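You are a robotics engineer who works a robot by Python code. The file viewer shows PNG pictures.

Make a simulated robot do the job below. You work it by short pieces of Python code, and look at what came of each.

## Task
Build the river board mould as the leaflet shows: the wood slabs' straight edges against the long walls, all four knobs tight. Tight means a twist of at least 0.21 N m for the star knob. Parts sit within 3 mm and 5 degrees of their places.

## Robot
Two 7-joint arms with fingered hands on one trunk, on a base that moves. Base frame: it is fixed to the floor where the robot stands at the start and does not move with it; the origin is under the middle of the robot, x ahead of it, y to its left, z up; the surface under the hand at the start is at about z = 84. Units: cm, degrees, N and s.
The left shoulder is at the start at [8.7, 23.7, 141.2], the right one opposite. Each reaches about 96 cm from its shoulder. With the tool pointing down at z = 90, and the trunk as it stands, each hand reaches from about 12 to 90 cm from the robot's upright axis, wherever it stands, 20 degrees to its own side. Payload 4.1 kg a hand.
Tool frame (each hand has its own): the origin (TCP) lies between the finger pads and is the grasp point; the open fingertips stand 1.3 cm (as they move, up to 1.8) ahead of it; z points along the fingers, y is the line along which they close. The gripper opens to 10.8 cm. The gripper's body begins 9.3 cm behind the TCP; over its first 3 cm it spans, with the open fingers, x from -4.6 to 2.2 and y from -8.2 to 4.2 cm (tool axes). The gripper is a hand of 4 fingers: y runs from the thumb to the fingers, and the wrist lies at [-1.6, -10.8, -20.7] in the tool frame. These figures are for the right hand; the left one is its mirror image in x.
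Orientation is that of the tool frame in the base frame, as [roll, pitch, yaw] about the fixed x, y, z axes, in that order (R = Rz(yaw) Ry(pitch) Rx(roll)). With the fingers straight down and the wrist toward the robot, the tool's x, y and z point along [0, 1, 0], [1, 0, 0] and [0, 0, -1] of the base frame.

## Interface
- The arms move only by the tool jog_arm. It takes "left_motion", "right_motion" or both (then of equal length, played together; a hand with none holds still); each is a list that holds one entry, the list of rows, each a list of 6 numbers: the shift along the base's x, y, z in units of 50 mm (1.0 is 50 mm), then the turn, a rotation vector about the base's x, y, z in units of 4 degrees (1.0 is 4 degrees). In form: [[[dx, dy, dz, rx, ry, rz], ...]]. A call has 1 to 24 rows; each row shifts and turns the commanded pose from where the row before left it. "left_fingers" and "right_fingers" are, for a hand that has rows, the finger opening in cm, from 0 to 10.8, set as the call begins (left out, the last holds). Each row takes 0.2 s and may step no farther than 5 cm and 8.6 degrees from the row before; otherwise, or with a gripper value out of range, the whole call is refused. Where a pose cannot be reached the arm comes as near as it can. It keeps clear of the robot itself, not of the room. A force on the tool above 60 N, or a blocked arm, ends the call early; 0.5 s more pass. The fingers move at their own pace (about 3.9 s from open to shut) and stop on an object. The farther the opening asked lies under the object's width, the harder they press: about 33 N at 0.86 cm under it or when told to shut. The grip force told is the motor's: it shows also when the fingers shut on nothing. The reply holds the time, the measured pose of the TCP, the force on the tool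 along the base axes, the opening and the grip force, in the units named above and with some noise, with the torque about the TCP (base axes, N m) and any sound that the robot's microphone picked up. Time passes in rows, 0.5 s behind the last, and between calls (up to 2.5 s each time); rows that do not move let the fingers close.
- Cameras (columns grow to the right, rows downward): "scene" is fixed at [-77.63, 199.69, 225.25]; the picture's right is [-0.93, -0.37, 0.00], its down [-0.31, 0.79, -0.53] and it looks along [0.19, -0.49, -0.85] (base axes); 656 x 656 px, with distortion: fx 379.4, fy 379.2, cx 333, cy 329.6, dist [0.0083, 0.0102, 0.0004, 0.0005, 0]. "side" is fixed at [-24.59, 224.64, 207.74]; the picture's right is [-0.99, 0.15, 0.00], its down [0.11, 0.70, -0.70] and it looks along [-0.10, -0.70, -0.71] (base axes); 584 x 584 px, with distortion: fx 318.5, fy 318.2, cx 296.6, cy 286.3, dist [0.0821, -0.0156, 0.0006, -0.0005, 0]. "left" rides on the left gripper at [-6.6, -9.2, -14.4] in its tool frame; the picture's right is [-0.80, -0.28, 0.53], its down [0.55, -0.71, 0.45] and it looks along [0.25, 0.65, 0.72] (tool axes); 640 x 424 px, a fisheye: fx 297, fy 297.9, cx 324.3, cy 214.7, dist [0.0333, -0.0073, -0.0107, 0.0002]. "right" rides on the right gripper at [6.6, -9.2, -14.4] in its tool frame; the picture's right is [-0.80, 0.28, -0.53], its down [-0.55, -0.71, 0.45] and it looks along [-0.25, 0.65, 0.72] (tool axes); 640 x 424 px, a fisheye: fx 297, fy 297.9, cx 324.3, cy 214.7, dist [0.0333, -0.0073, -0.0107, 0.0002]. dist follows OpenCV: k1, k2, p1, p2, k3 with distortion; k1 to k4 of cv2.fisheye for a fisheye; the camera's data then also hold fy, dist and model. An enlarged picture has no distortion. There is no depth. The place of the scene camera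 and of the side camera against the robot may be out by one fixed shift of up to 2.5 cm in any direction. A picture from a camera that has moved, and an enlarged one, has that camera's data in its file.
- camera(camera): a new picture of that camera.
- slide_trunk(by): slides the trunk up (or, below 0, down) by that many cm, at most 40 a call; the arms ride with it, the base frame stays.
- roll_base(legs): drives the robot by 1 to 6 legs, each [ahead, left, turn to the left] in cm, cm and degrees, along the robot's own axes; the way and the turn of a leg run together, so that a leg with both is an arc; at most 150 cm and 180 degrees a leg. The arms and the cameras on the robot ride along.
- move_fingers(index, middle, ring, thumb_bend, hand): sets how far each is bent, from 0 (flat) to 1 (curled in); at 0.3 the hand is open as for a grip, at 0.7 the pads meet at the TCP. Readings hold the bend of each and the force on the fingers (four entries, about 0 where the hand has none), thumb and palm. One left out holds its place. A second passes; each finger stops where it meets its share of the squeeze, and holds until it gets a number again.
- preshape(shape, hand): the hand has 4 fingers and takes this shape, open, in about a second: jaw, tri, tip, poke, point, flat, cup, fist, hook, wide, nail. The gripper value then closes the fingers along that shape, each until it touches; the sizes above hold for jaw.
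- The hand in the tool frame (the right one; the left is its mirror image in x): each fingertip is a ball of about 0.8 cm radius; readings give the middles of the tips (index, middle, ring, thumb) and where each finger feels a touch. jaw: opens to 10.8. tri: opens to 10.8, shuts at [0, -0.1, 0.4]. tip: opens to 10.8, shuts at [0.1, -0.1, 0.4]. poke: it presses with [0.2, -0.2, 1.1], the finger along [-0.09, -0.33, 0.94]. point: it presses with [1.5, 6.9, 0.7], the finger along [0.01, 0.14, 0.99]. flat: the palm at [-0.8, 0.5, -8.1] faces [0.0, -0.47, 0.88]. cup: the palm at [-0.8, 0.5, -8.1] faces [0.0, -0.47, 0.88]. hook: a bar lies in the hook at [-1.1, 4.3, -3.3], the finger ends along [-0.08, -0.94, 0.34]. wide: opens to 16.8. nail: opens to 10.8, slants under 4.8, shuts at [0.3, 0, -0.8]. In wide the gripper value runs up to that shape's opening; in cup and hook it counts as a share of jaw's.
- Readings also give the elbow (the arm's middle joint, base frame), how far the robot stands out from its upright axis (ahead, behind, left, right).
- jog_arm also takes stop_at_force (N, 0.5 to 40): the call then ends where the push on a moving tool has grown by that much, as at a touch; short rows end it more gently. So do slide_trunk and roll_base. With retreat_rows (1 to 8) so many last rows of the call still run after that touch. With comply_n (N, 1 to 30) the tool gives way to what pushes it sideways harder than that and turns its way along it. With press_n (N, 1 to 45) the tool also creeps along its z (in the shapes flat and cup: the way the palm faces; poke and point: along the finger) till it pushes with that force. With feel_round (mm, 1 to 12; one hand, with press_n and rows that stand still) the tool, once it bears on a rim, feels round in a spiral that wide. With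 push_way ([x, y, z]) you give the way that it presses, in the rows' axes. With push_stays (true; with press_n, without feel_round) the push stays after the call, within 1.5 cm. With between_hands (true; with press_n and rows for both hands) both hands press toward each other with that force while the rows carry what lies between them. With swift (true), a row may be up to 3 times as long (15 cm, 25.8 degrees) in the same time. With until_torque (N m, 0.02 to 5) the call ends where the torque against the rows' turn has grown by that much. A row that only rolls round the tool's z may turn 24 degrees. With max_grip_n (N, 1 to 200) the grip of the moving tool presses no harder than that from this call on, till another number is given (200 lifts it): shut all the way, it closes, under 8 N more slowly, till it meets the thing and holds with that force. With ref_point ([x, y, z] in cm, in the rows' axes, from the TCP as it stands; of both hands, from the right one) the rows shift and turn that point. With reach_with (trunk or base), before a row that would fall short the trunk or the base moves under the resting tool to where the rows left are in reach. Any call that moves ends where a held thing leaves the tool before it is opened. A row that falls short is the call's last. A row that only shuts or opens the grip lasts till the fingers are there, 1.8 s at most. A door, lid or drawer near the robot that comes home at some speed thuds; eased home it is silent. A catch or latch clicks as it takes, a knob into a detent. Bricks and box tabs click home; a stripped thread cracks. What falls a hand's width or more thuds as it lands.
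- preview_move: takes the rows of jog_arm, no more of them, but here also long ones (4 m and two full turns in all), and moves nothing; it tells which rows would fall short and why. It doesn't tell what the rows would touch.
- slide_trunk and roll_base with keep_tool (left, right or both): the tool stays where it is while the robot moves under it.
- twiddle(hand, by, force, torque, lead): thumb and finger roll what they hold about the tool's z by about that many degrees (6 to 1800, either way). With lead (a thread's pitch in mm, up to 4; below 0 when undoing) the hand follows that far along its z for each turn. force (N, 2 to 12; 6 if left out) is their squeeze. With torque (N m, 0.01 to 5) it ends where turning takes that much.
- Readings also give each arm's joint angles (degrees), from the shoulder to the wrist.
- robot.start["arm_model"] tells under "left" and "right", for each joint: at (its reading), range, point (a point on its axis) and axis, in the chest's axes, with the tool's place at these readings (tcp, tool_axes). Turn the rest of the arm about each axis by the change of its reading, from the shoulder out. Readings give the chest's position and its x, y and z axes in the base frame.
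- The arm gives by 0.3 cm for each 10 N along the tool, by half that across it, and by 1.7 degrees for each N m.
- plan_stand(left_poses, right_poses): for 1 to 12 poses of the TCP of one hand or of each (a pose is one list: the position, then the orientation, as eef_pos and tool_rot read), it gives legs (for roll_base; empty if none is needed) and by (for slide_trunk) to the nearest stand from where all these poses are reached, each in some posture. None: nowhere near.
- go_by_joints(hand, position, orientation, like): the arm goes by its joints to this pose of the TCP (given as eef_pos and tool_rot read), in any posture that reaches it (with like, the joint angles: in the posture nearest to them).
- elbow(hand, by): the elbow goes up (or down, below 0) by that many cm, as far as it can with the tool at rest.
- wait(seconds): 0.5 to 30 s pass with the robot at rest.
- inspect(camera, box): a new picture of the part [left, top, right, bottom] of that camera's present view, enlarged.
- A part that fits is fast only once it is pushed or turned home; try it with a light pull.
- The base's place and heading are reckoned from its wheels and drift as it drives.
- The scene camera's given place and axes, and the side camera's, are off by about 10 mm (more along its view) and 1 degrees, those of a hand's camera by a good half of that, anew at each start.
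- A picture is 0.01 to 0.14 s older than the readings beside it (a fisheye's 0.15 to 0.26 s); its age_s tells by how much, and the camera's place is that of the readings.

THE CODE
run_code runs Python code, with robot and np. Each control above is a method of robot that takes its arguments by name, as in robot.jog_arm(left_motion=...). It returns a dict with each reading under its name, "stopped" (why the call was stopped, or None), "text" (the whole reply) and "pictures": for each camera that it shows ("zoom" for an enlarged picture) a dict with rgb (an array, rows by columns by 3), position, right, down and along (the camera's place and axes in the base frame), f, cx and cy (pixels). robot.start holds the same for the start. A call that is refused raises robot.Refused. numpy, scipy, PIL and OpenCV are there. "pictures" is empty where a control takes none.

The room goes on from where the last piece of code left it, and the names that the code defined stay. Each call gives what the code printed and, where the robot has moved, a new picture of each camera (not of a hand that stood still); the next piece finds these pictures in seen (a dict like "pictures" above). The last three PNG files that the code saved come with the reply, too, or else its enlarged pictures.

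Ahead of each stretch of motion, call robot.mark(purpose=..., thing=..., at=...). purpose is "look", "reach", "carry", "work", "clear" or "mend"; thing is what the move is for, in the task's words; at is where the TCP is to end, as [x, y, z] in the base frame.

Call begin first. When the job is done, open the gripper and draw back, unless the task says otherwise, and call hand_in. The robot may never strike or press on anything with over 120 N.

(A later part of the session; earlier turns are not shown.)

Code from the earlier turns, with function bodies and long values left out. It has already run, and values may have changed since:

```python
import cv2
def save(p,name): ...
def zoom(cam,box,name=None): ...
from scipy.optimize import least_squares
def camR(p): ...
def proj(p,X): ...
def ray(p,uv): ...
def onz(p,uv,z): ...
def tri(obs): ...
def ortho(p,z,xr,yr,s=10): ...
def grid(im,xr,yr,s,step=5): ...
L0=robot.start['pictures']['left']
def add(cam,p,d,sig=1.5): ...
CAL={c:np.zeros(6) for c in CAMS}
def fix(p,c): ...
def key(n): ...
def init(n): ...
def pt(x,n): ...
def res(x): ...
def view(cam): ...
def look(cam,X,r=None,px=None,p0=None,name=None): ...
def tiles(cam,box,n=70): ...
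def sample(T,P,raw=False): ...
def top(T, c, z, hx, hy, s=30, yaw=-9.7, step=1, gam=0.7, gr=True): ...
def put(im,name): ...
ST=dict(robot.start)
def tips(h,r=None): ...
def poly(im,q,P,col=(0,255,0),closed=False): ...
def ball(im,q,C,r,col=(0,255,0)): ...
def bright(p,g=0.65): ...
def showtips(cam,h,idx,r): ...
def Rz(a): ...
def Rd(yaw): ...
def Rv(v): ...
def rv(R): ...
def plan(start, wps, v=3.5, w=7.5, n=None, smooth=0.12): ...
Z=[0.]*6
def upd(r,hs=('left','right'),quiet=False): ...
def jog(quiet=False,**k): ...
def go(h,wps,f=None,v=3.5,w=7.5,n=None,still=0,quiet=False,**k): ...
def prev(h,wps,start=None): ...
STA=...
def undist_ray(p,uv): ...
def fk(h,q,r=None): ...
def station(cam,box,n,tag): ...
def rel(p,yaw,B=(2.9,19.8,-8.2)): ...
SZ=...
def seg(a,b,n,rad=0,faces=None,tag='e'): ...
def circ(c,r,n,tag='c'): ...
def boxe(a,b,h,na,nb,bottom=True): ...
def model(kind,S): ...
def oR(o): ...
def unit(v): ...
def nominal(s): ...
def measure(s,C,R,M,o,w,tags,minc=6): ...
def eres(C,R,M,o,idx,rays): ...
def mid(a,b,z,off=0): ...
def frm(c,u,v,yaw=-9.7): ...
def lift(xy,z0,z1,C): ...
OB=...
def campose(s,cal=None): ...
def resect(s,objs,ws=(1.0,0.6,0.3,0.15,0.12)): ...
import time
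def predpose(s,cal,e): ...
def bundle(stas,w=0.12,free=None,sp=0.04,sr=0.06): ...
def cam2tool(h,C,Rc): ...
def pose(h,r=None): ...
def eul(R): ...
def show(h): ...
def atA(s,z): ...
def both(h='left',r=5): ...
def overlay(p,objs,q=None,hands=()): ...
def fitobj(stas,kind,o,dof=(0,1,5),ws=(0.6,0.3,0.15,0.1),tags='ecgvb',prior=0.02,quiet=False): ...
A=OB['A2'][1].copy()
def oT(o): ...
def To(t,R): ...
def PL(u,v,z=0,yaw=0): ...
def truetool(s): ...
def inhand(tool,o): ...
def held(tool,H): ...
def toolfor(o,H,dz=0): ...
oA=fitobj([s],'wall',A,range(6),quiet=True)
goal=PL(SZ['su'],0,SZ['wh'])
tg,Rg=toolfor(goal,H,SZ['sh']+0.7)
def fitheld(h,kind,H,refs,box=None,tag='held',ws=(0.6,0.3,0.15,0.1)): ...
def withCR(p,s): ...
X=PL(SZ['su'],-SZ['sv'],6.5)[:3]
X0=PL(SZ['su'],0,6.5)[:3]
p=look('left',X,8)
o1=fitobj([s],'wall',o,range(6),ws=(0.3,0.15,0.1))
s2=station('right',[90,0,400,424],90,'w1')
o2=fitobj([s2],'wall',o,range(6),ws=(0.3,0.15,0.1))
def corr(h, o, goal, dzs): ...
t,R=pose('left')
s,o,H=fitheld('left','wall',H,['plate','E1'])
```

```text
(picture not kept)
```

```python
t,R=pose('left')
go('left',[(t+[-0.03,0,-3.7],R)],v=0.4,stop_at_force=12,comply_n=3,still=2); show('left')
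s,o,H=fitheld('left','wall',H,['plate','E1']); print('err',o-goal,H[0]); STA.pop()
put(np.zeros((8,8,3),'uint8'),'a.png')
```

```text
t 27.4 stopped: None
  left [61.37, 3.85, 89.45] [179.3, 0.7, 79.0] F [0.8, -1.8, -0.2] T [-0.02, -0.03, -0.06] open 1.83 grip 24.4 ff [13.0, 6.3, 2.9, 0.0, 21.1, 0.1]
  > left_mean force: [0.57, -2.39, -0.3]
  > left_touch: [[-0.78, 1.19, 0.35], [0.94, 1.23, 0.49], [2.8, 1.19, 0.0], [0.03, -1.22, 0.36]]
  > right_mean force: [0.01, 0.3, -0.18]
  > left joints allow a turn about the tool's z of: [70.0, -70.0]
  > hardest press of base, trunk or arm so far: 54 N
  > stops so far: 1
left pose [61.426  3.747 89.531] [179.155   0.767  78.835]
left held n 118 med 0.004 dC [0.033 0.176 0.04 ] dR [-0.001 -0.054  0.043]
wall [61.194  3.977 90.018 -0.026  0.65  -9.875] n 118 in 105 sd [0.008 0.013 0.011 0.081 0.166 0.058]
err [-0.015  0.047  0.126 -0.026  0.65   0.005] [-0.013 -0.272 -0.441]
at 27 s; hardest press of base, trunk or arm so far: 54 N; pictures: scene, left, side, a.png
```

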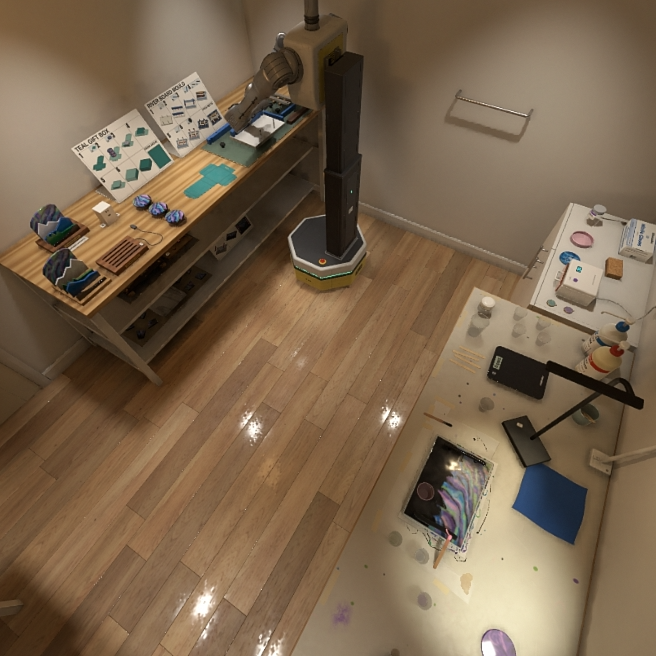

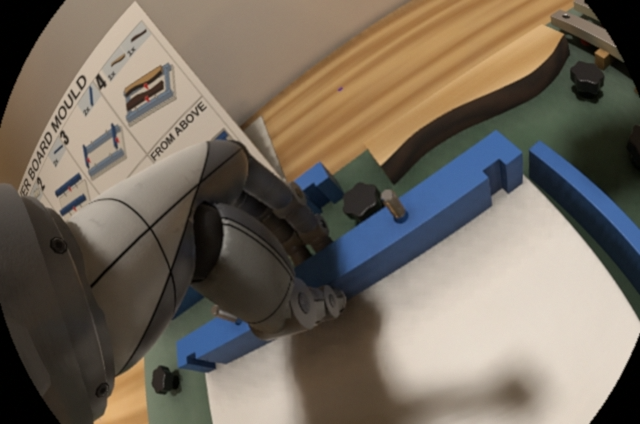

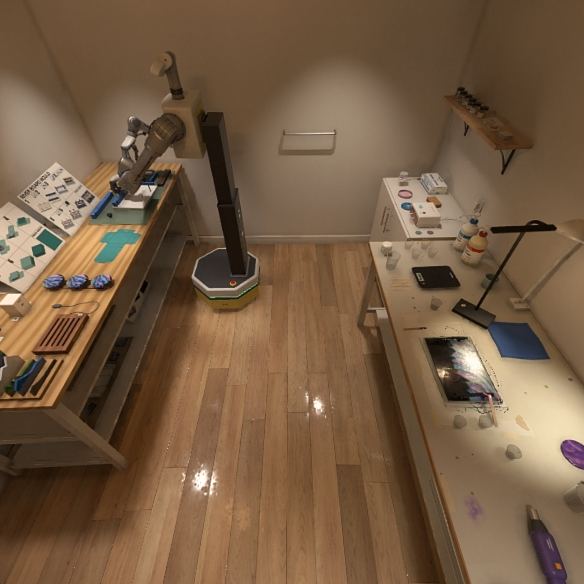

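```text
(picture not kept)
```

```python
robot.mark(purpose='clear',thing='first long wall',at=[61.4,3.8,89.4])
jog(left=[[0,0,-0.03,0,0,0],Z,Z],left_fingers=3.6)
B=OB['B'][1].copy(); nB=Rz(B[5])[:,0]
def atB(s,z): return np.r_[(B[:3]+s*nB)[:2],z]
robot.mark(purpose='reach',thing='second long wall',at=atB(0.2,87).tolist())
t,R=pose('left')
go('left',[(t+[0,0,3.5],R),(t+[3,1,5.8],R),(atB(-1,94)+[0,-1,0],Rd(90+B[5]-1.3)),(atB(0.2,90.6),Rd(90+B[5]-1.3))],v=2.8,still=3); show('left')
OB['Ap']=('wall',goal.copy())
s=station('left',[170,70,640,424],100,'hB'); resect(s,['plate'],(0.5,0.3,0.15,0.1))
OB['B2']=('wall',fitobj([s],'wall',B)); OB['Ap']=('wall',fitobj([s],'wall',goal,ws=(0.3,0.15,0.1))); fitobj([s],'wall',goal,range(6),ws=(0.3,0.15,0.1)); s['objs']=['plate','B2','Ap']; print(B)
T=tips('left')[[0,1,3]].mean(0)
put(np.hstack([overlay(look(c,T,r),['Ap','B2','plate'],hands=['left']) for c,r in(('left',10),('right',10),('side',14))]),'b.png')
```

```text
t 28.5 stopped: None
  left [61.38, 3.92, 89.22] [179.3, 0.7, 79.1] F [0.0, 1.1, 0.3] T [-0.03, 0.0, 0.01] open 3.59 grip 0.0 ff [0.0, 0.1, 0.0, 0.0, 0.1, 0.0]
  > left_mean force: [0.68, -0.54, 1.16]
  > right_mean force: [-0.35, -0.16, 0.23]
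  > left joints allow a turn about the tool's z of: [70.0, -70.0]
  > hardest press of base, trunk or arm so far: 54 N
  > stops so far: 1
t 31.3 stopped: None
  left [72.89, 13.16, 90.56] [179.8, 0.1, 80.0] F [-0.2, -0.1, 0.9] T [-0.01, -0.01, -0.04] open 3.65 grip 0.1 ff [0.0, 0.1, 0.1, 0.1, 0.0, 0.1]
  > left_mean force: [0.31, -0.27, 0.0]
  > right_mean force: [0.19, 0.18, 0.06]
  > left joints allow a turn about the tool's z of: [50.0, -80.0]
  > hardest press of base, trunk or arm so far: 54 N
  > stops so far: 1
left pose [72.926 13.146 90.55 ] [179.815   0.082  79.935]
left hB n 52 med 0.003 dC [-0.151  0.105  0.268] dR [-0.4    0.291 -0.045]
wall [72.72  13.2   87.841  0.     0.    -8.774] n 112 in 91 sd [0.004 0.009 0.025]
wall [61.184  4.041 89.892  0.     0.    -9.883] n 59 in 50 sd [0.008 0.011 0.053]
wall [61.179  4.011 90.197 -1.306  1.689 -9.942] n 67 in 63 sd [0.006 0.014 0.016 0.201 1.153 0.051]
[72.661 13.304 87.841  0.     0.    -8.628]
at 31 s; hardest press of base, trunk or arm so far: 54 N; pictures: scene, left, side, b.png
```

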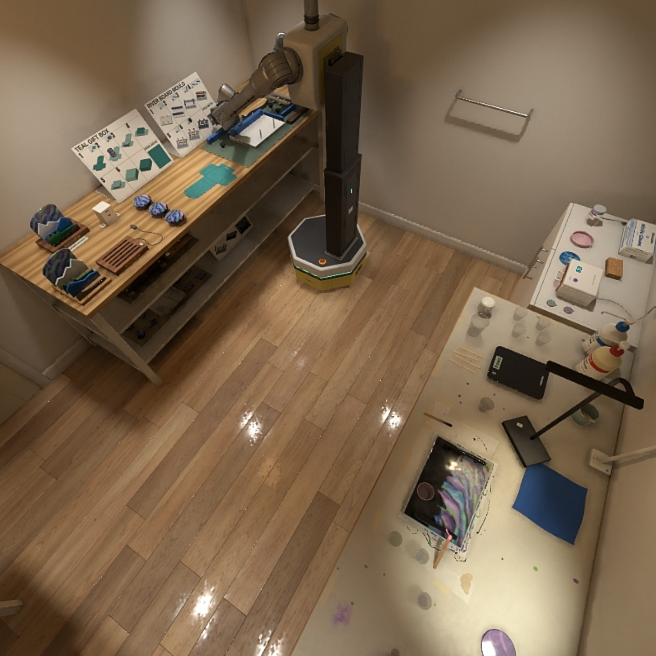

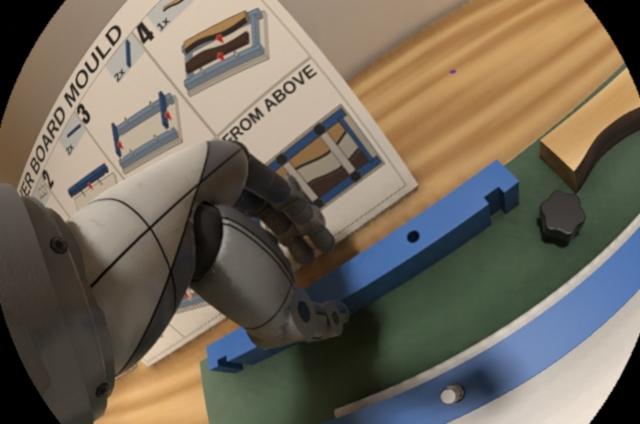

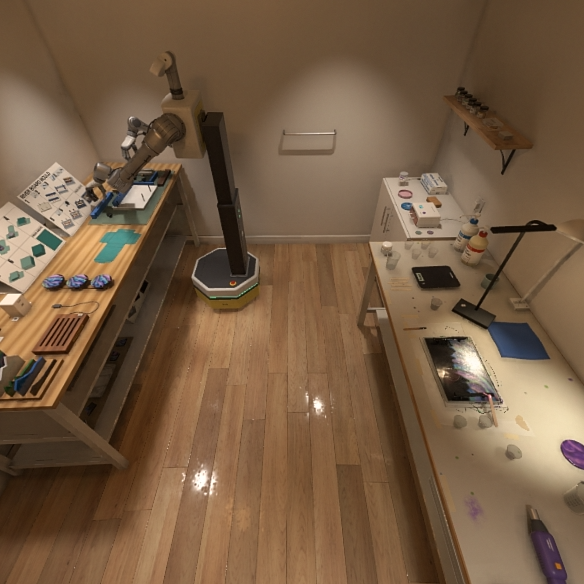

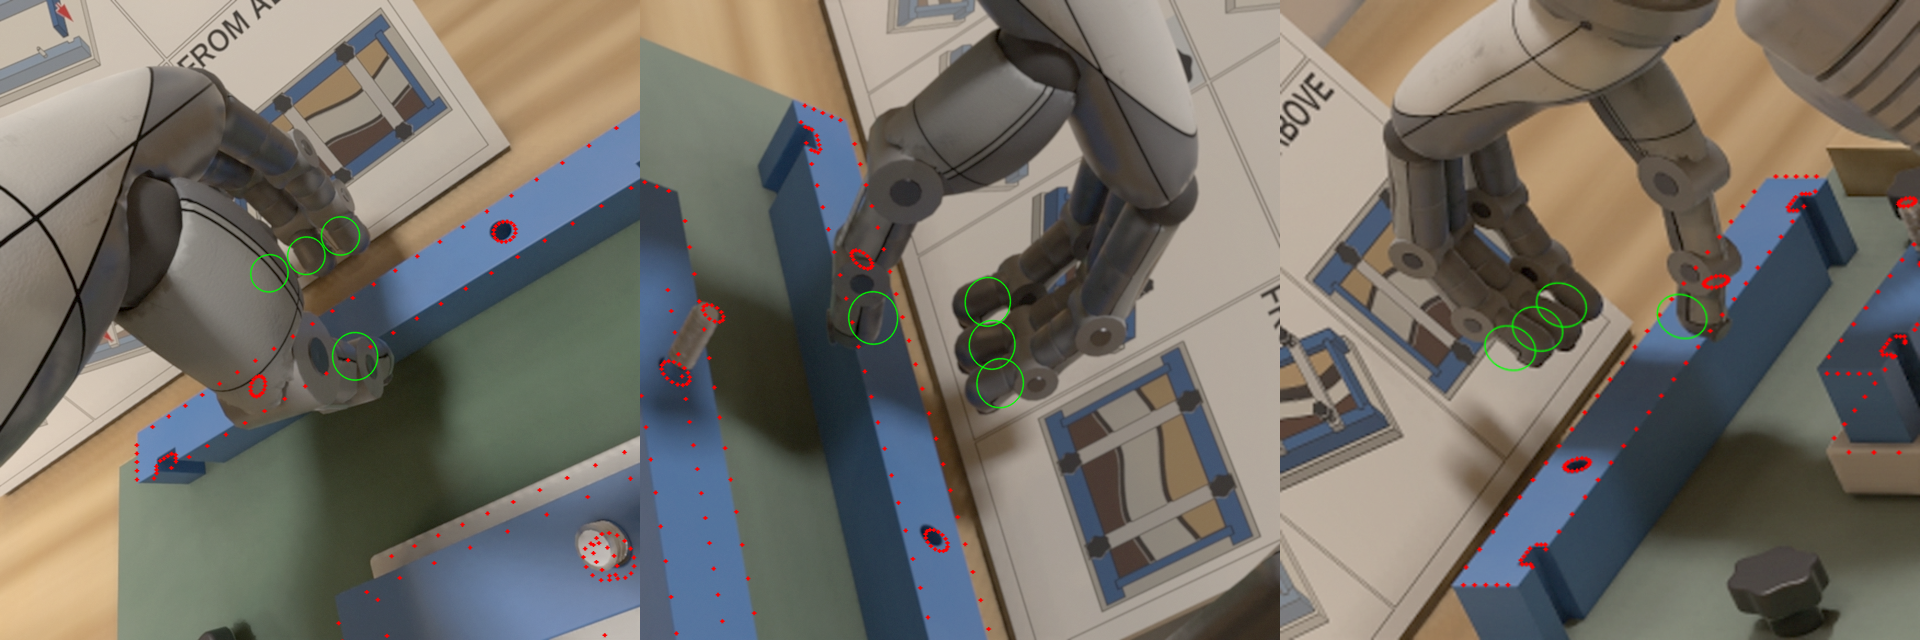

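```python
OB['Ap']=('wall',goal.copy()); s.pop('CR'); s['objs']=['plate','B','Ap']; resect(s,s['objs'],(0.3,0.15,0.1))
go('left',[(atB(0.25,86.9),Rd(90+B[5]-1.3))],v=1.0,stop_at_force=4); show('left')
if not ST['stopped']:
    jog(left=[Z]*4,left_fingers=1.2,max_grip_n=25); show('left')
    s=station('left',[170,70,640,424],100,'gB'); s['CR']=campose(s); oB=fitobj([s],'wall',B,range(6)); H=inhand(truetool(s),oB); STA.pop(); print(H[0])
    goal=PL(-SZ['su'],0,SZ['wh'],180); t,R=pose('left'); tg,Rg=toolfor(goal,H,SZ['sh']+0.7); zc=tg[2]+1.2
    wps=[(t+[-0.2,0,4],R),(np.r_[t[0]-2,t[1],zc],R)]+[(np.r_[t[0]-2+(tg[0]-t[0]+2)*f,t[1]+(tg[1]-t[1])*k/6,zc],Rz(-30*k)@R) for k,f in zip(range(1,6),(.3,.55,.75,.9,.97))]+[(tg+[0,0,0.6],Rz(6)@Rg),(tg,Rg)]
    rows=plan((t,R),wps,3,8); print(len(rows),tg,eul(Rg)); prev('left',wps)
put(np.zeros((8,8,3),'uint8'),'a.png')
```

```text
left hB n 199 med 0.016 dC [-0.138 -0.027  0.137] dR [0.114 0.246 0.114]
t 33.5 stopped: None
  left [72.92, 13.27, 87.02] [-179.9, -0.2, 80.0] F [0.5, 0.6, 0.3] T [-0.03, -0.01, 0.01] open 3.65 grip 0.1 ff [0.0, 0.0, 0.1, 0.0, 0.1, 0.0]
  > left joints allow a turn about the tool's z of: [50.0, -70.0]
  > hardest press of base, trunk or arm so far: 54 N
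  > stops so far: 1
left pose [73.004 13.283 86.923] [-179.921   -0.222   79.825]
t 35.4 stopped: None
  left [72.92, 13.25, 87.02] [-180.0, -0.2, 79.9] F [-0.4, 0.1, -0.5] T [-0.04, -0.04, 0.0] open 1.9 grip 24.7 ff [12.9, 6.4, 3.8, 0.0, 23.0, 0.0]
  > left_mean force: [-0.09, -0.11, 0.05]
  > left_touch: [[-0.83, 1.12, 0.34], [0.98, 1.21, 0.41], [2.69, 1.04, 0.12], [0.09, -1.25, 0.19]]
  > right_mean force: [-0.09, 0.01, 0.0]
  > left joints allow a turn about the tool's z of: [50.0, -70.0]
  > hardest press of base, trunk or arm so far: 54 N
  > stops so far: 1
left pose [72.899 13.33  87.015] [-179.949   -0.113   79.911]
wall [72.529 13.333 87.745 -0.029  0.71  -7.11 ] n 121 in 115 sd [0.006 0.007 0.008 0.053 0.146 0.04 ]
[-0.06  -0.365 -0.73 ]
28 [45.198  6.675 95.448] [ 179.343   -0.178 -102.857]
every row is in reach
left fingertips at the last pose, as now bent (base frame): [[43.7, 7.9, 95.0], [43.4, 6.1, 95.0], [43.0, 4.3, 95.3], [46.9, 6.3, 95.1]]
at 35 s; hardest press of base, trunk or arm so far: 54 N; pictures: scene, left, side, a.png
```

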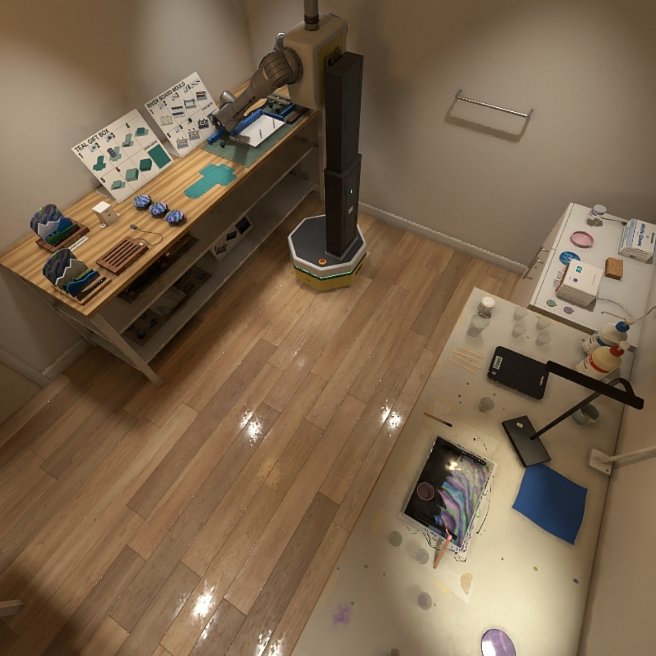

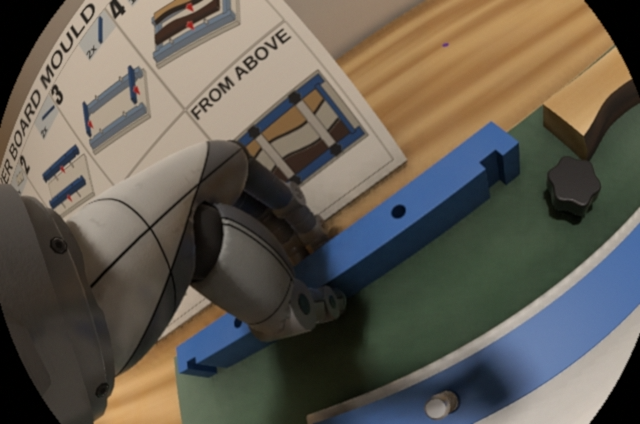

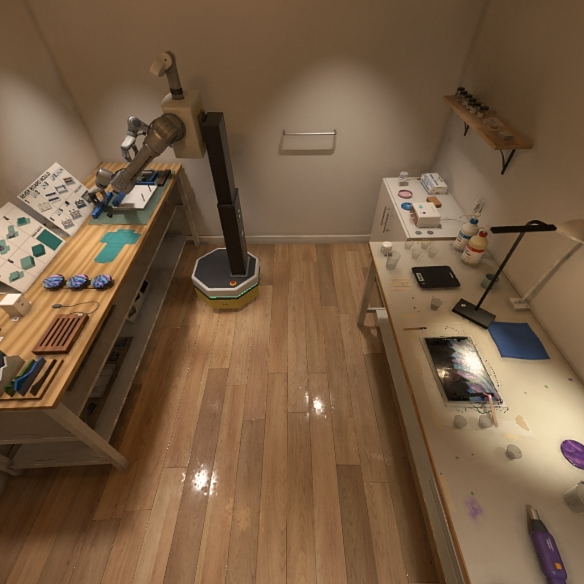

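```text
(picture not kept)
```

```python
robot.mark(purpose='carry',thing='second long wall',at=toolfor(goal,H)[0].tolist())
go('left',wps,v=3,w=8,still=4); show('left'); print(ST['left_elbow'],ST['left_joint angles'])
s=station('left',[170,70,640,424],100,'revB'); s['objs']=['plate','Ap']; resect(s,s['objs'],(1.0,0.6,0.3,0.15,0.1)); o1=fitobj([s],'wall',held(truetool(s),H),range(6))
s2=station('right',[60,0,400,424],90,'w2'); s2['objs']=['plate','E1','E2','Ap']; resect(s2,s2['objs'],(0.3,0.15,0.1)); o2=fitobj([s2],'wall',o1,range(6),ws=(0.3,0.15,0.1))
o=fitobj([s,s2],'wall',o1,range(6),ws=(0.3,0.15,0.1))
def err(o,g): return np.r_[Rz(-OB['plate'][1][5])@(o[:3]-g[:3]),Rz(-OB['plate'][1][5])@rv(oR(o)@oR(g).T)]
print('err',err(o,goal))
X=PL(-SZ['su'],SZ['sv'],6.5)[:3]; X0=PL(-SZ['su'],0,6.5)[:3]
p=look('left',X,9)
put(np.hstack([overlay(p,['plate',('wall',o)],withCR(p,s))]+[overlay(look(c,X0,r),['plate',('wall',o)]) for c,r in(('right',8),('side',10))]),'b.png')
```

```text
t 42.8 stopped: None
  left [45.23, 6.64, 95.34] [179.2, -0.1, -102.6] F [-0.2, -0.1, -2.3] T [0.02, 0.0, -0.01] open 1.76 grip 22.3 ff [10.2, 5.6, 3.7, 0.0, 19.4, 0.1]
  > left_mean force: [-0.04, -0.01, -2.27]
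  > left_touch: [[-0.97, 1.22, 0.48], [0.92, 1.08, 0.43], [2.73, 1.07, 0.1], [0.1, -1.35, 0.3]]
  > right_mean force: [0.16, 0.03, 0.04]
  > left joints allow a turn about the tool's z of: [110.0, -70.0]
  > hardest press of base, trunk or arm so far: 54 N
  > stops so far: 1
left pose [44.933  6.693 95.389] [ 179.121   -0.139 -102.681]
[50.53, 33.04, 131.67] [76.5, 12.3, -91.9, 82.8, 115.5, -78.2, -107.3]
left revB n 128 med 0.007 dC [ 1.248 -0.752 -0.702] dR [ 0.751  3.711 -0.012]
wall [ 45.708   6.145  96.031   0.694  -3.743 169.522] n 116 in 112 sd [0.008 0.009 0.008 0.054 0.182 0.046]
right w2 n 260 med 0.008 dC [ 0.271 -0.17   0.02 ] dR [ 0.157  0.372 -0.   ]
wall [ 45.7     6.126  96.063   0.634  -0.252 169.516] n 29 in 25 sd [0.026 0.04  0.062 0.173 1.031 0.128]
wall [ 45.715   6.135  96.042   0.611  -3.768 169.454] n 144 in 131 sd [0.008 0.006 0.008 0.044 0.18  0.039]
err [ 0.226 -0.487  6.15  -0.589  3.772 -0.646]
at 43 s; hardest press of base, trunk or arm so far: 54 N; pictures: scene, left, side, b.png
```

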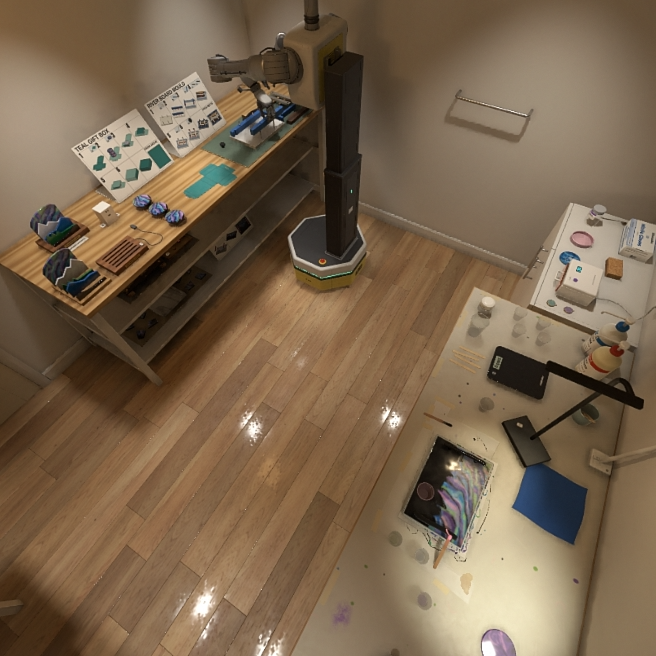

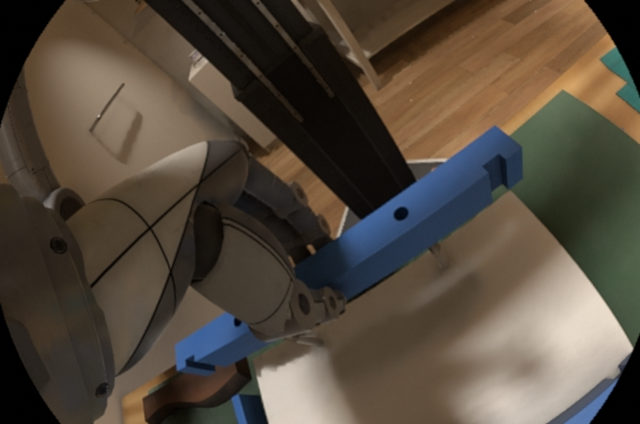

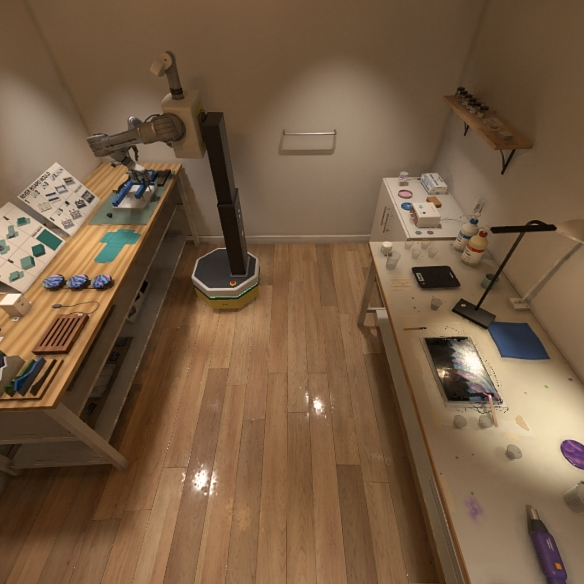

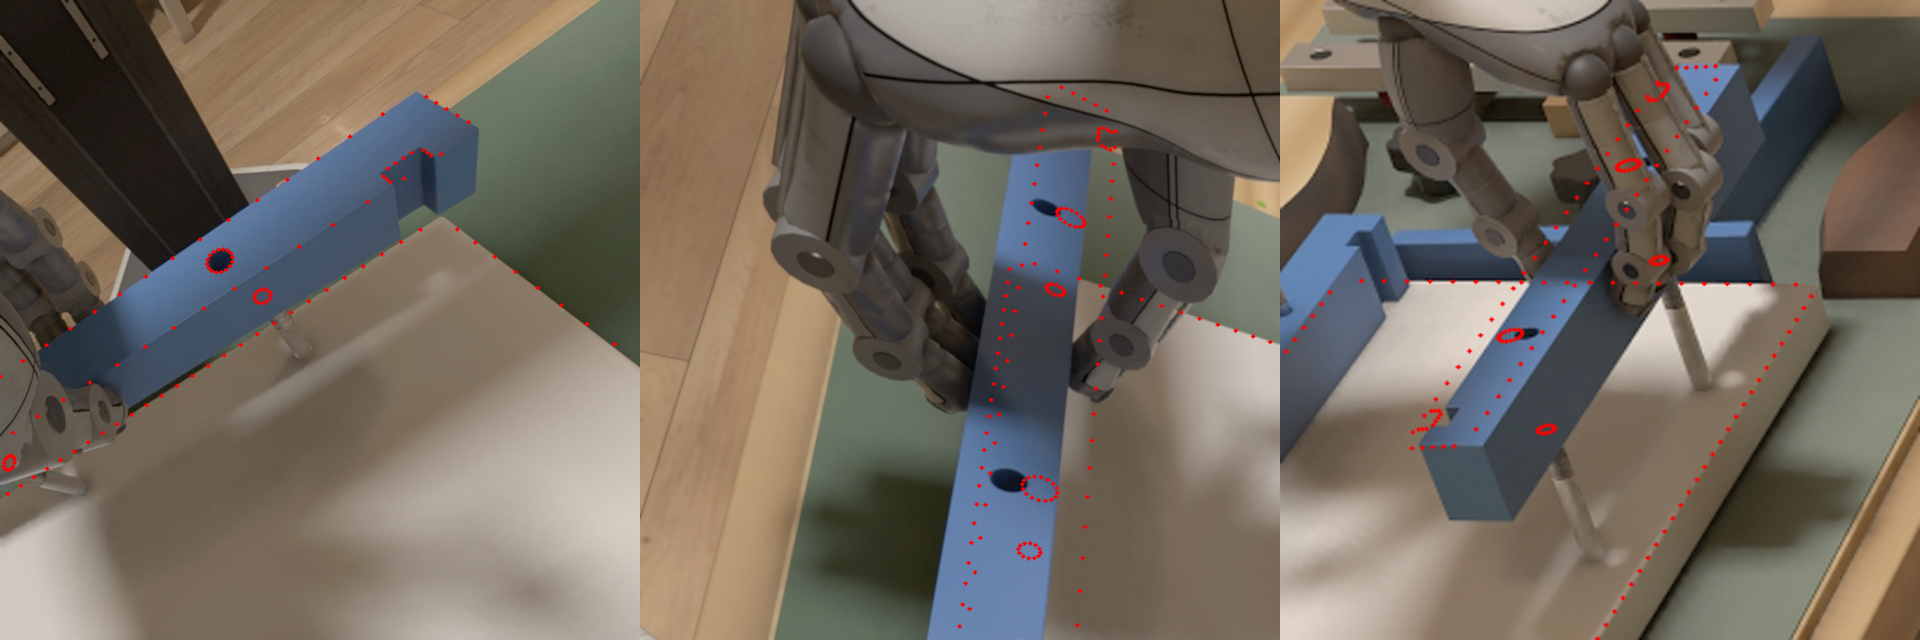

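```python
measure0=measure
def dims(kind): return {'plate':(SZ['pw'],SZ['pl'],SZ['ph']),'wall':(SZ['ww'],SZ['wl'],SZ['wh']),'end':(SZ['el'],SZ['ew'],SZ['eh']),'bar':(SZ['bl'],SZ['bw'],SZ['bh'])}.get(kind) or XD[kind]
XD={}
def hidden(C,X,kind,o,m):
    a,b,h=dims(kind); R=oR(o); c=R.T@(C-o[:3]); x=(X-o[:3])@R; d=x-c; d[np.abs(d)<1e-9]=1e-9
    lo=np.array([-a-m,-b-m,-h-m]); hi=np.array([a+m,b+m,m]); t1=(lo-c)/d; t2=(hi-c)/d
    tn=np.minimum(t1,t2).max(1); tf=np.maximum(t1,t2).min(1); return (tn<tf)&(tn<1)&(tf>0)
HM=np.zeros((424,640),'uint8'); cv2.fillPoly(HM,[np.array([(0,175),(70,205),(205,135),(250,135),(305,180),(340,235),(335,262),(318,272),(352,292),(352,330),(300,348),(255,350),(190,300),(115,390),(100,424),(0,424)])],1)
def measure(s,C,R,M,o,w,tags,minc=6):
    idx,rays=measure0(s,C,R,M,o,w,tags,minc)
    if len(idx)==0: return idx,rays
    X=M[0][idx]@oR(o).T+o[:3]; ok=np.ones(len(idx),bool)
    for kind,q in [OB[k] for k in s.get('objs',[]) if k!='plate']+s.get('occ',[]):
        if np.linalg.norm(q[:3]-o[:3])>1.6: ok&=~hidden(C,X,kind,q,min(w,0.4)+0.05)
    if s['cam'] in('left','right'):
        uv=proj(dict(L0,position=np.zeros(3),right=np.eye(3)[0],down=np.eye(3)[1],along=np.eye(3)[2]),rays)
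        if s['cam']=='right': uv=np.c_[650-uv[:,0],uv[:,1]+4]
        ok&=HM[np.clip(uv[:,1],0,423).astype(int),np.clip(uv[:,0],0,639).astype(int)]==0
    return idx[ok],rays[ok]
def resect(s,objs,ws=(0.6,0.3,0.15,0.1),sp=0.3,sr=0.15,quiet=False):
    C0,R0_=campose(s); C,R=s.get('CR') or (C0,R0_)
    for w in ws:
        ms=[(k,model(OB[k][0],SZ)) for k in objs]; ms=[(M,OB[k][1])+measure(s,C,R,M,OB[k][1],w,'e' if w>0.35 else 'ecgst',10) for k,M in ms]; c=w/4
        def f(x):
            e=np.concatenate([eres(C+x[:3],Rv(x[3:])@R,*m) for m in ms])
            return np.r_[0.7*np.sign(e)*np.sqrt(np.log1p((e/c)**2)),(C+x[:3]-C0)/sp,rv(Rv(x[3:])@R@R0_.T)/sr]
        o=least_squares(f,np.zeros(6)); C=C+o.x[:3]; R=Rv(o.x[3:])@R
    s['CR']=(C,R)
    if not quiet: print(s['cam'],s['tag'],'n',len(o.fun),'in',int((np.abs(o.fun)<0.66).sum()),'dC',C-C0,'dR',rv(R@R0_.T))
s.pop('CR'); s2.pop('CR')
o=held(pose('left'),H); print(o)
s2['occ']=[('wall',o)]; resect(s2,s2['objs']); o2=fitobj([s2],'wall',o,(0,1,5),ws=(0.8,0.5,0.3,0.15,0.1)); o2=fitobj([s2],'wall',o2,range(6),ws=(0.15,0.1))
s['occ']=[('wall',o2)]; resect(s,s['objs'],(1.0,0.6,0.3,0.15,0.1),sp=0.6,sr=0.3); o1=fitobj([s],'wall',held(truetool(s),H),range(6))
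print(err(o1,goal),err(o2,goal))
put(np.hstack([overlay(p,['plate',('wall',o1)],withCR(p,s))]+[overlay(look(c,X0,r),['plate',('wall',o1)]) for c,r in(('right',8),('side',10))]),'b.png')
print([(q['cam'],q['tag'],q['objs']) for q in STA])
```

```text
[ 45.313   6.671  96.114  -0.051  -0.22  170.295]
right w2 n 262 in 199 dC [ 0.168 -0.104 -0.011] dR [ 0.04   0.165 -0.032]
wall [ 45.114   6.254  96.114  -0.051  -0.22  169.466] n 93 in 79 sd [0.005 0.008 0.033]
wall [ 45.111   6.259  96.018   0.548   0.603 169.485] n 103 in 93 sd [0.005 0.02  0.022 0.086 0.892 0.03 ]
left revB n 147 in 127 dC [-0.26  -0.573  0.085] dR [0.113 0.044 0.041]
wall [ 45.066   6.167  96.152   0.672   0.039 169.588] n 94 in 93 sd [0.008 0.011 0.01  0.065 0.194 0.051]
[-0.419 -0.566  6.26  -0.672 -0.035 -0.532] [-0.391 -0.468  6.126 -0.551 -0.6   -0.638]
[('left', 'start', ['plate', 'A', 'B', 'b1', 'b2', 'E1', 'E2']), ('right', 'start', ['plate', 'A', 'B', 'b1', 'b2', 'E1', 'E2']), ('scene', 'start', ['plate', 'A', 'B', 'b1', 'b2', 'E1', 'E2']), ('side', 'start', ['plate', 'A', 'B', 'b1', 'b2', 'E1', 'E2']), ('left', 'm1', ['plate', 'A', 'B', 'b1', 'b2', 'E1', 'E2']), ('right', 'm1', ['plate', 'A', 'B', 'b1', 'b2', 'E1', 'E2']), ('left', 'm2', ['plate', 'A', 'B', 'b1', 'b2', 'E1', 'E2']), ('right', 'm2', ['plate', 'A', 'B', 'b1', 'b2', 'E1', 'E2']), ('left', 'hA', ['plate', 'B', 'A2']), ('left', 'held', ['plate', 'E1', 'b1']), ('right', 'w1', ['plate', 'E1', 'E2']), ('left', 'held', ['plate', 'E1', 'b1']), ('left', 'hB', ['plate', 'B', 'Ap']), ('left', 'revB', ['plate', 'Ap']), ('right', 'w2', ['plate', 'E1', 'E2', 'Ap'])]
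at 43 s; hardest press of base, trunk or arm so far: 54 N; pictures: b.png
```

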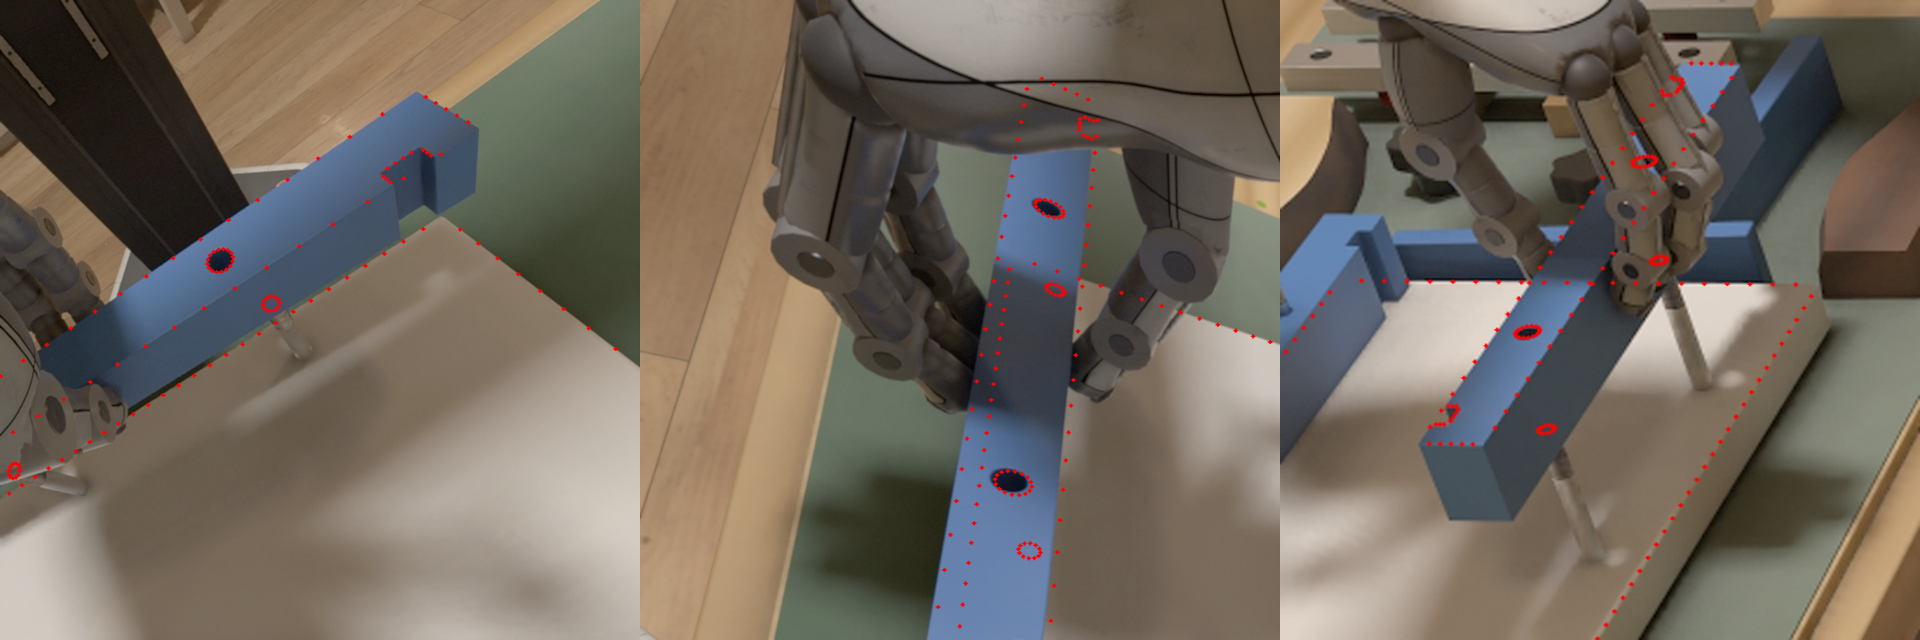

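```python
STA.pop(11)
for q in STA[9:11]: q['occ']=[('wall',np.array([61.317,3.947,96.135,0.384,0.282,-10.441]))]
STA[8]['objs']=['plate','B','A2']
t0=time.time(); rep=bundle(STA,sp=0.07,sr=0.09); rep(); print(time.time()-t0)
H=inhand(truetool(s),o1)
o1=fitobj([s],'wall',o1,range(6)); o2=fitobj([s2],'wall',o1,range(6),ws=(0.25,0.15,0.1)); o=fitobj([s,s2],'wall',o1,range(6),ws=(0.25,0.15,0.1))
goal=PL(-SZ['su'],0,SZ['wh'],180); H=inhand(truetool(s),o1)
print(err(o1,goal),err(o2,goal),err(o,goal),H[0])
```

```text
left start [ 0.018 -0.02  -0.014] [-0.016  0.013 -0.054]
right start [-0.016  0.023 -0.018] [-0.023 -0.029  0.078]
left m1 [-0.018  0.03   0.02 ] [ 0.037 -0.023  0.012]
right m1 [ 0.019 -0.034 -0.015] [-0.042  0.017 -0.047]
left m2 [ 0.018 -0.018  0.016] [-0.021 -0.03  -0.023]
right m2 [-0.047  0.044  0.029] [ 0.022 -0.002 -0.023]
left hA [ 0.04  -0.012 -0.093] [-0.02  -0.067  0.025]
left held [0.061 0.015 0.012] [ 0.036 -0.007 -0.053]
right w1 [-0.008  0.039 -0.002] [0.055 0.015 0.007]
left hB [-0.131 -0.01   0.045] [0.029 0.114 0.07 ]
left revB [-0.011 -0.013  0.019] [ 0.055 -0.005  0.022]
right w2 [ 0.075 -0.046  0.006] [-0.042  0.027 -0.03 ]
left [ 0.089 -0.101 -0.488  0.043  0.258 -0.175] [0.136 0.116 0.177 0.076 0.068 0.094]
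right [ 0.073 -0.172  0.407 -0.306 -0.334  0.38 ] [0.146 0.124 0.188 0.076 0.071 0.096]
{0: array([ 0.095,  0.146, -0.006, -0.007, -0.006,  0.022]), 1: array([ 0.04 , -0.454,  0.086,  0.325, -0.111, -0.079]), 2: array([-0.,  0.,  0.,  0.,  0.,  0.])}
{'pw': 9.955, 'pl': 14.954, 'su': 7.977, 'sv': 6.482, 'sh': 5.605, 'sr': 0.394, 'st': 0.304, 'ph': 2.078, 'ww': 1.202, 'wl': 14.456, 'wv': 6.489, 'wr': 0.437, 'wh': 3.148, 'gv': 12.473, 'gw': 0.64, 'gd': 0.6, 'el': 7.297, 'ew': 0.586, 'eh': 3.135, 'bl': 9.452, 'bw': 1.084, 'bu': 7.984, 'br': 0.477, 'bh': 1.164} {'zm': np.float64(84.60936309077928), 'zb': np.float64(87.33977663741116)} [0.245 0.245]
A [69.134 17.204 87.757  0.     0.    -8.226] [0.055 0.056 0.125]
A2 [68.217 20.065 87.757  0.     0.    -8.258] [0.058 0.058 0.142]
Ap [61.38   4.229 89.835  0.     0.    -9.805] [0.044 0.044 0.126]
B [72.892 13.584 87.757  0.     0.    -8.642] [0.057 0.059 0.124]
E1 [ 51.26  -11.472  87.744   0.      0.     -5.81 ] [0.056 0.054 0.127]
E2 [  45.386  -20.885   87.744    0.       0.    -101.283] [0.072 0.07  0.131]
b1 [ 56.972 -29.114  87.34    0.      0.     -8.292] [0.087 0.08  0.128]
b2 [ 56.192 -34.45   87.34    0.      0.     -8.307] [0.097 0.089 0.129]
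plate [53.513  5.529 86.687  0.     0.    -9.885] [0.04  0.04  0.123]
22.246430158615112
wall [ 45.135   6.424  96.1     0.719   0.02  169.579] n 94 in 93 sd [0.008 0.011 0.01  0.064 0.187 0.05 ]
wall [ 45.158   6.496  95.975   0.716  -0.057 169.507] n 103 in 99 sd [0.004 0.02  0.022 0.08  0.763 0.027]
wall [ 45.144   6.42   96.101   0.709  -0.169 169.55 ] n 191 in 168 sd [0.004 0.005 0.006 0.033 0.175 0.024]
[-0.43  -0.557  6.265 -0.719 -0.017 -0.536] [-0.42  -0.482  6.141 -0.715  0.061 -0.607] [-0.421 -0.559  6.267 -0.708  0.172 -0.564] [ 0.215 -0.253 -0.7  ]
at 43 s; hardest press of base, trunk or arm so far: 54 N; pictures: none, as the robot has not moved
```

```python
def blank(): put(np.zeros((8,8,3),'uint8'),'a.png')
LB=[170,70,640,424]; RB=[0,0,470,424]
def see(h,kind,H,refs,orefs=None,keep=False):
    global s,s2
    s=station(h,LB if h=='left' else RB,100,'held'); s['objs']=list(refs); s['CR']=campose(s)
    o=fitobj([s],kind,held(truetool(s),H),range(6),quiet=True); H=inhand(truetool(s),o)
    s['occ']=[(kind,o)]; resect(s,refs,(0.45,0.3,0.15,0.1),sp=0.15); o=fitobj([s],kind,held(truetool(s),H),range(6),ws=(0.2,0.1)); H=inhand(truetool(s),o)
    print('own  ',err(o,goal))
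    if not keep: STA.pop()
    if orefs:
        oh='right' if h=='left' else 'left'
        s2=station(oh,LB if oh=='left' else RB,100,'other'); s2['objs']=list(orefs); s2['occ']=[(kind,o)]; resect(s2,orefs,(0.3,0.15,0.1),sp=0.15)
        print('other',err(fitobj([s2],kind,o,range(6),ws=(0.25,0.15,0.1)),goal)); o=fitobj([s,s2],kind,o,range(6),ws=(0.3,0.25),quiet=True); print('joint',err(o,goal))
        if not keep: STA.pop()
    return o,H
go('left',corr('left',o,goal,[SZ['sh']+0.3]),v=0.35,still=4)
o,H=see('left','wall',H,['plate','Ap'],['plate','E1','E2','Ap'])
if np.abs(err(o,goal)[:2]).max()<0.2:
    go('left',corr('left',o,goal,[SZ['sh']+0.12,SZ['sh']-0.9]),v=0.2,stop_at_force=5,still=3); show('left')
    o,H=see('left','wall',H,['plate','Ap'])
blank()
```

```text
t 44.9 stopped: None
  left [45.71, 7.11, 95.04] [179.3, 0.6, -102.1] F [-0.1, 0.5, -2.2] T [0.03, 0.01, -0.03] open 1.77 grip 22.3 ff [10.2, 5.3, 3.8, 0.0, 19.2, 0.0]
  > left_mean force: [-0.18, -0.02, -1.98]
  > left_touch: [[-0.98, 1.2, 0.32], [0.92, 1.08, 0.44], [2.8, 0.99, 0.18], [0.03, -1.26, 0.32]]
  > right_mean force: [-0.23, 0.03, 0.09]
  > left joints allow a turn about the tool's z of: [110.0, -70.0]
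  > hardest press of base, trunk or arm so far: 54 N
  > stops so far: 1
left held n 128 in 113 dC [-0.078 -0.128  0.099] dR [0.06  0.138 0.081]
wall [ 45.596   6.864  95.734  -0.007  -0.074 170.471] n 95 in 94 sd [0.008 0.011 0.01  0.064 0.183 0.049]
own   [-0.051 -0.044  5.899  0.006  0.074  0.356]
right other n 262 in 226 dC [ 0.122 -0.064  0.018] dR [-0.001  0.117 -0.026]
wall [ 45.621   6.911  95.654   0.066  -0.342 170.354] n 103 in 94 sd [0.005 0.021 0.023 0.074 0.61  0.028]
other [-0.035  0.007  5.82  -0.067  0.342  0.24 ]
joint [-0.048 -0.042  5.891 -0.046  0.331  0.32 ]
t 47.6 stopped: None
  left [45.74, 7.14, 93.84] [179.9, 0.4, -102.5] F [-0.6, 1.0, -2.3] T [-0.01, 0.0, 0.03] open 1.77 grip 21.6 ff [10.5, 5.3, 3.8, 0.0, 19.1, 0.0]
  > left_mean force: [-0.43, 0.16, -2.3]
  > left_touch: [[-0.91, 1.24, 0.36], [0.96, 1.13, 0.38], [2.81, 0.99, 0.08], [0.12, -1.33, 0.29]]
  > right_mean force: [0.03, -0.14, 0.31]
  > left joints allow a turn about the tool's z of: [110.0, -70.0]
  > hardest press of base, trunk or arm so far: 54 N
  > stops so far: 1
left pose [45.612  7.231 93.969] [ 179.864    0.468 -102.625]
left held n 120 in 102 dC [-0.129 -0.12  -0.052] dR [0.094 0.139 0.066]
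wall [ 45.66    6.847  94.633   0.04    0.19  170.186] n 94 in 92 sd [0.008 0.009 0.01  0.059 0.185 0.047]
own   [ 0.014 -0.05   4.799 -0.04  -0.19   0.072]
at 48 s; hardest press of base, trunk or arm so far: 54 N; pictures: scene, left, side, a.png
```

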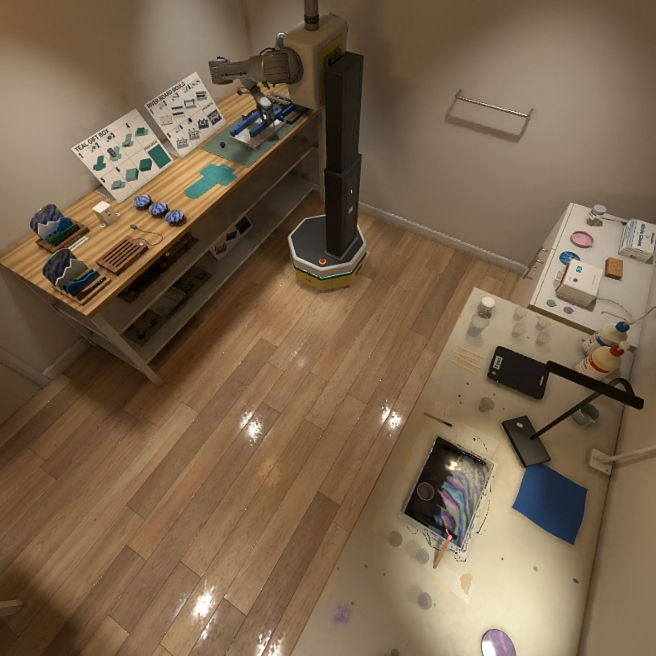

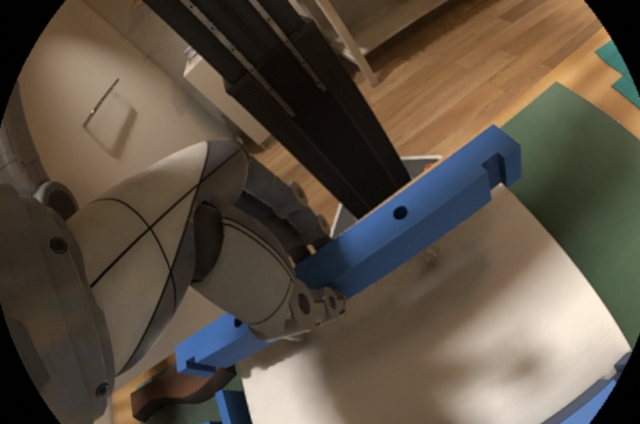

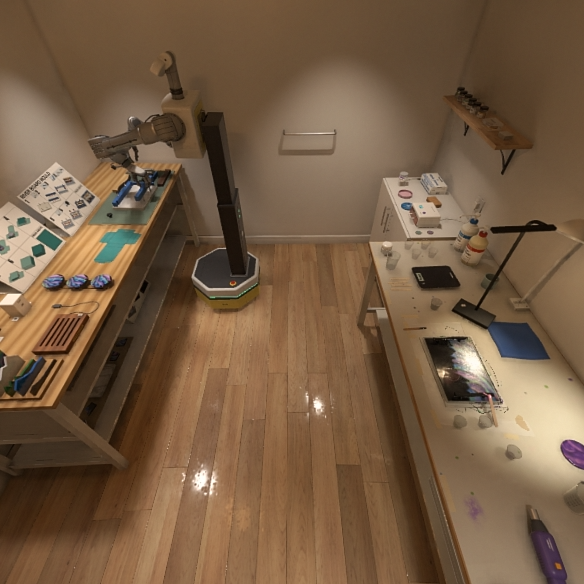

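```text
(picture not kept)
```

```python
def rel_(h,d,**k):
    t,R=pose(h); return go(h,[(t+np.array(d,float),R)],**k)
rel_('left',[0,0,-4.95],v=0.42,stop_at_force=12,comply_n=3,still=2); show('left')
o,H=see('left','wall',H,['plate','Ap']); blank()
E1=OB['E1'][1]; E2=OB['E2'][1]; t,R=pose('left')
gl=PL(0,SZ['gv'],SZ['eh']); gr=PL(0,-SZ['gv'],SZ['eh']); print(gl,gr)
prev('left',[(t+[0,0,7],R),([52,22,99],Rd(-50)),([57,32,100],Rd(10))])
prev('right',[([E1[0],E1[1],90],Rd(174)),([E1[0],E1[1],87],Rd(174)),([E1[0],E1[1],97],Rd(174)),([gl[0],gl[1],97],Rd(170)),([gl[0],gl[1],89],Rd(170))])
```

```text
t 49.4 stopped: stopped in row 7 (left hand): the force on the tool changed by as much as was asked; the commanded pose now lies on the row's line, as far along as the tool got
  left [45.78, 7.05, 92.51] [179.6, 0.7, -102.5] F [-2.0, 1.0, 2.1] T [0.1, 0.04, 0.04] open 1.77 grip 21.6 ff [13.4, 5.5, 3.6, 0.1, 20.6, 0.0]
  > left_touch: [[-0.92, 1.14, 0.43], [0.95, 1.1, 0.35], [2.76, 0.97, -0.08], [0.1, -1.29, 0.36]]
  > left joints allow a turn about the tool's z of: [110.0, -70.0]
  > hardest press of base, trunk or arm so far: 54 N
  > stops so far: 1
  > stopped in row 7 (left hand): the force on the tool changed by as much as was asked; the commanded pose now lies on the row's line, as far along as the tool got
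left pose [45.553  7.145 92.474] [ 179.585    0.648 -102.488]
left held n 102 in 91 dC [-0.155 -0.048  0.097] dR [0.077 0.039 0.051]
wall [ 45.629   6.766  93.301  -2.747  -0.361 169.765] n 94 in 92 sd [0.007 0.008 0.01  0.054 0.166 0.043]
own   [-0.002 -0.135  3.466  2.748  0.353 -0.358]
[55.654 17.817 89.822  0.     0.    -9.885] [51.371 -6.758 89.822  0.     0.    -9.885]
every row is in reach
left fingertips at the last pose, as now bent (base frame): [[56.6, 30.3, 99.5], [58.4, 30.6, 99.5], [60.3, 30.9, 99.9], [57.0, 33.8, 99.6]]
right hand would fall short: row 4, 5 (row 4: the arm would meet the other arm; short by 19.3 cm and 3.0 degrees; the last pose is in reach with the trunk moved by -40.0 cm; with reach_with the robot looks for a place from which the rows are in reach)
right fingertips at the last pose, as now bent (base frame): [[54.9, 19.6, 88.7], [56.8, 19.4, 88.7], [58.5, 19.1, 89.1], [55.2, 15.9, 88.8]]
at 49 s; hardest press of base, trunk or arm so far: 54 N; pictures: scene, left, side, a.png
```

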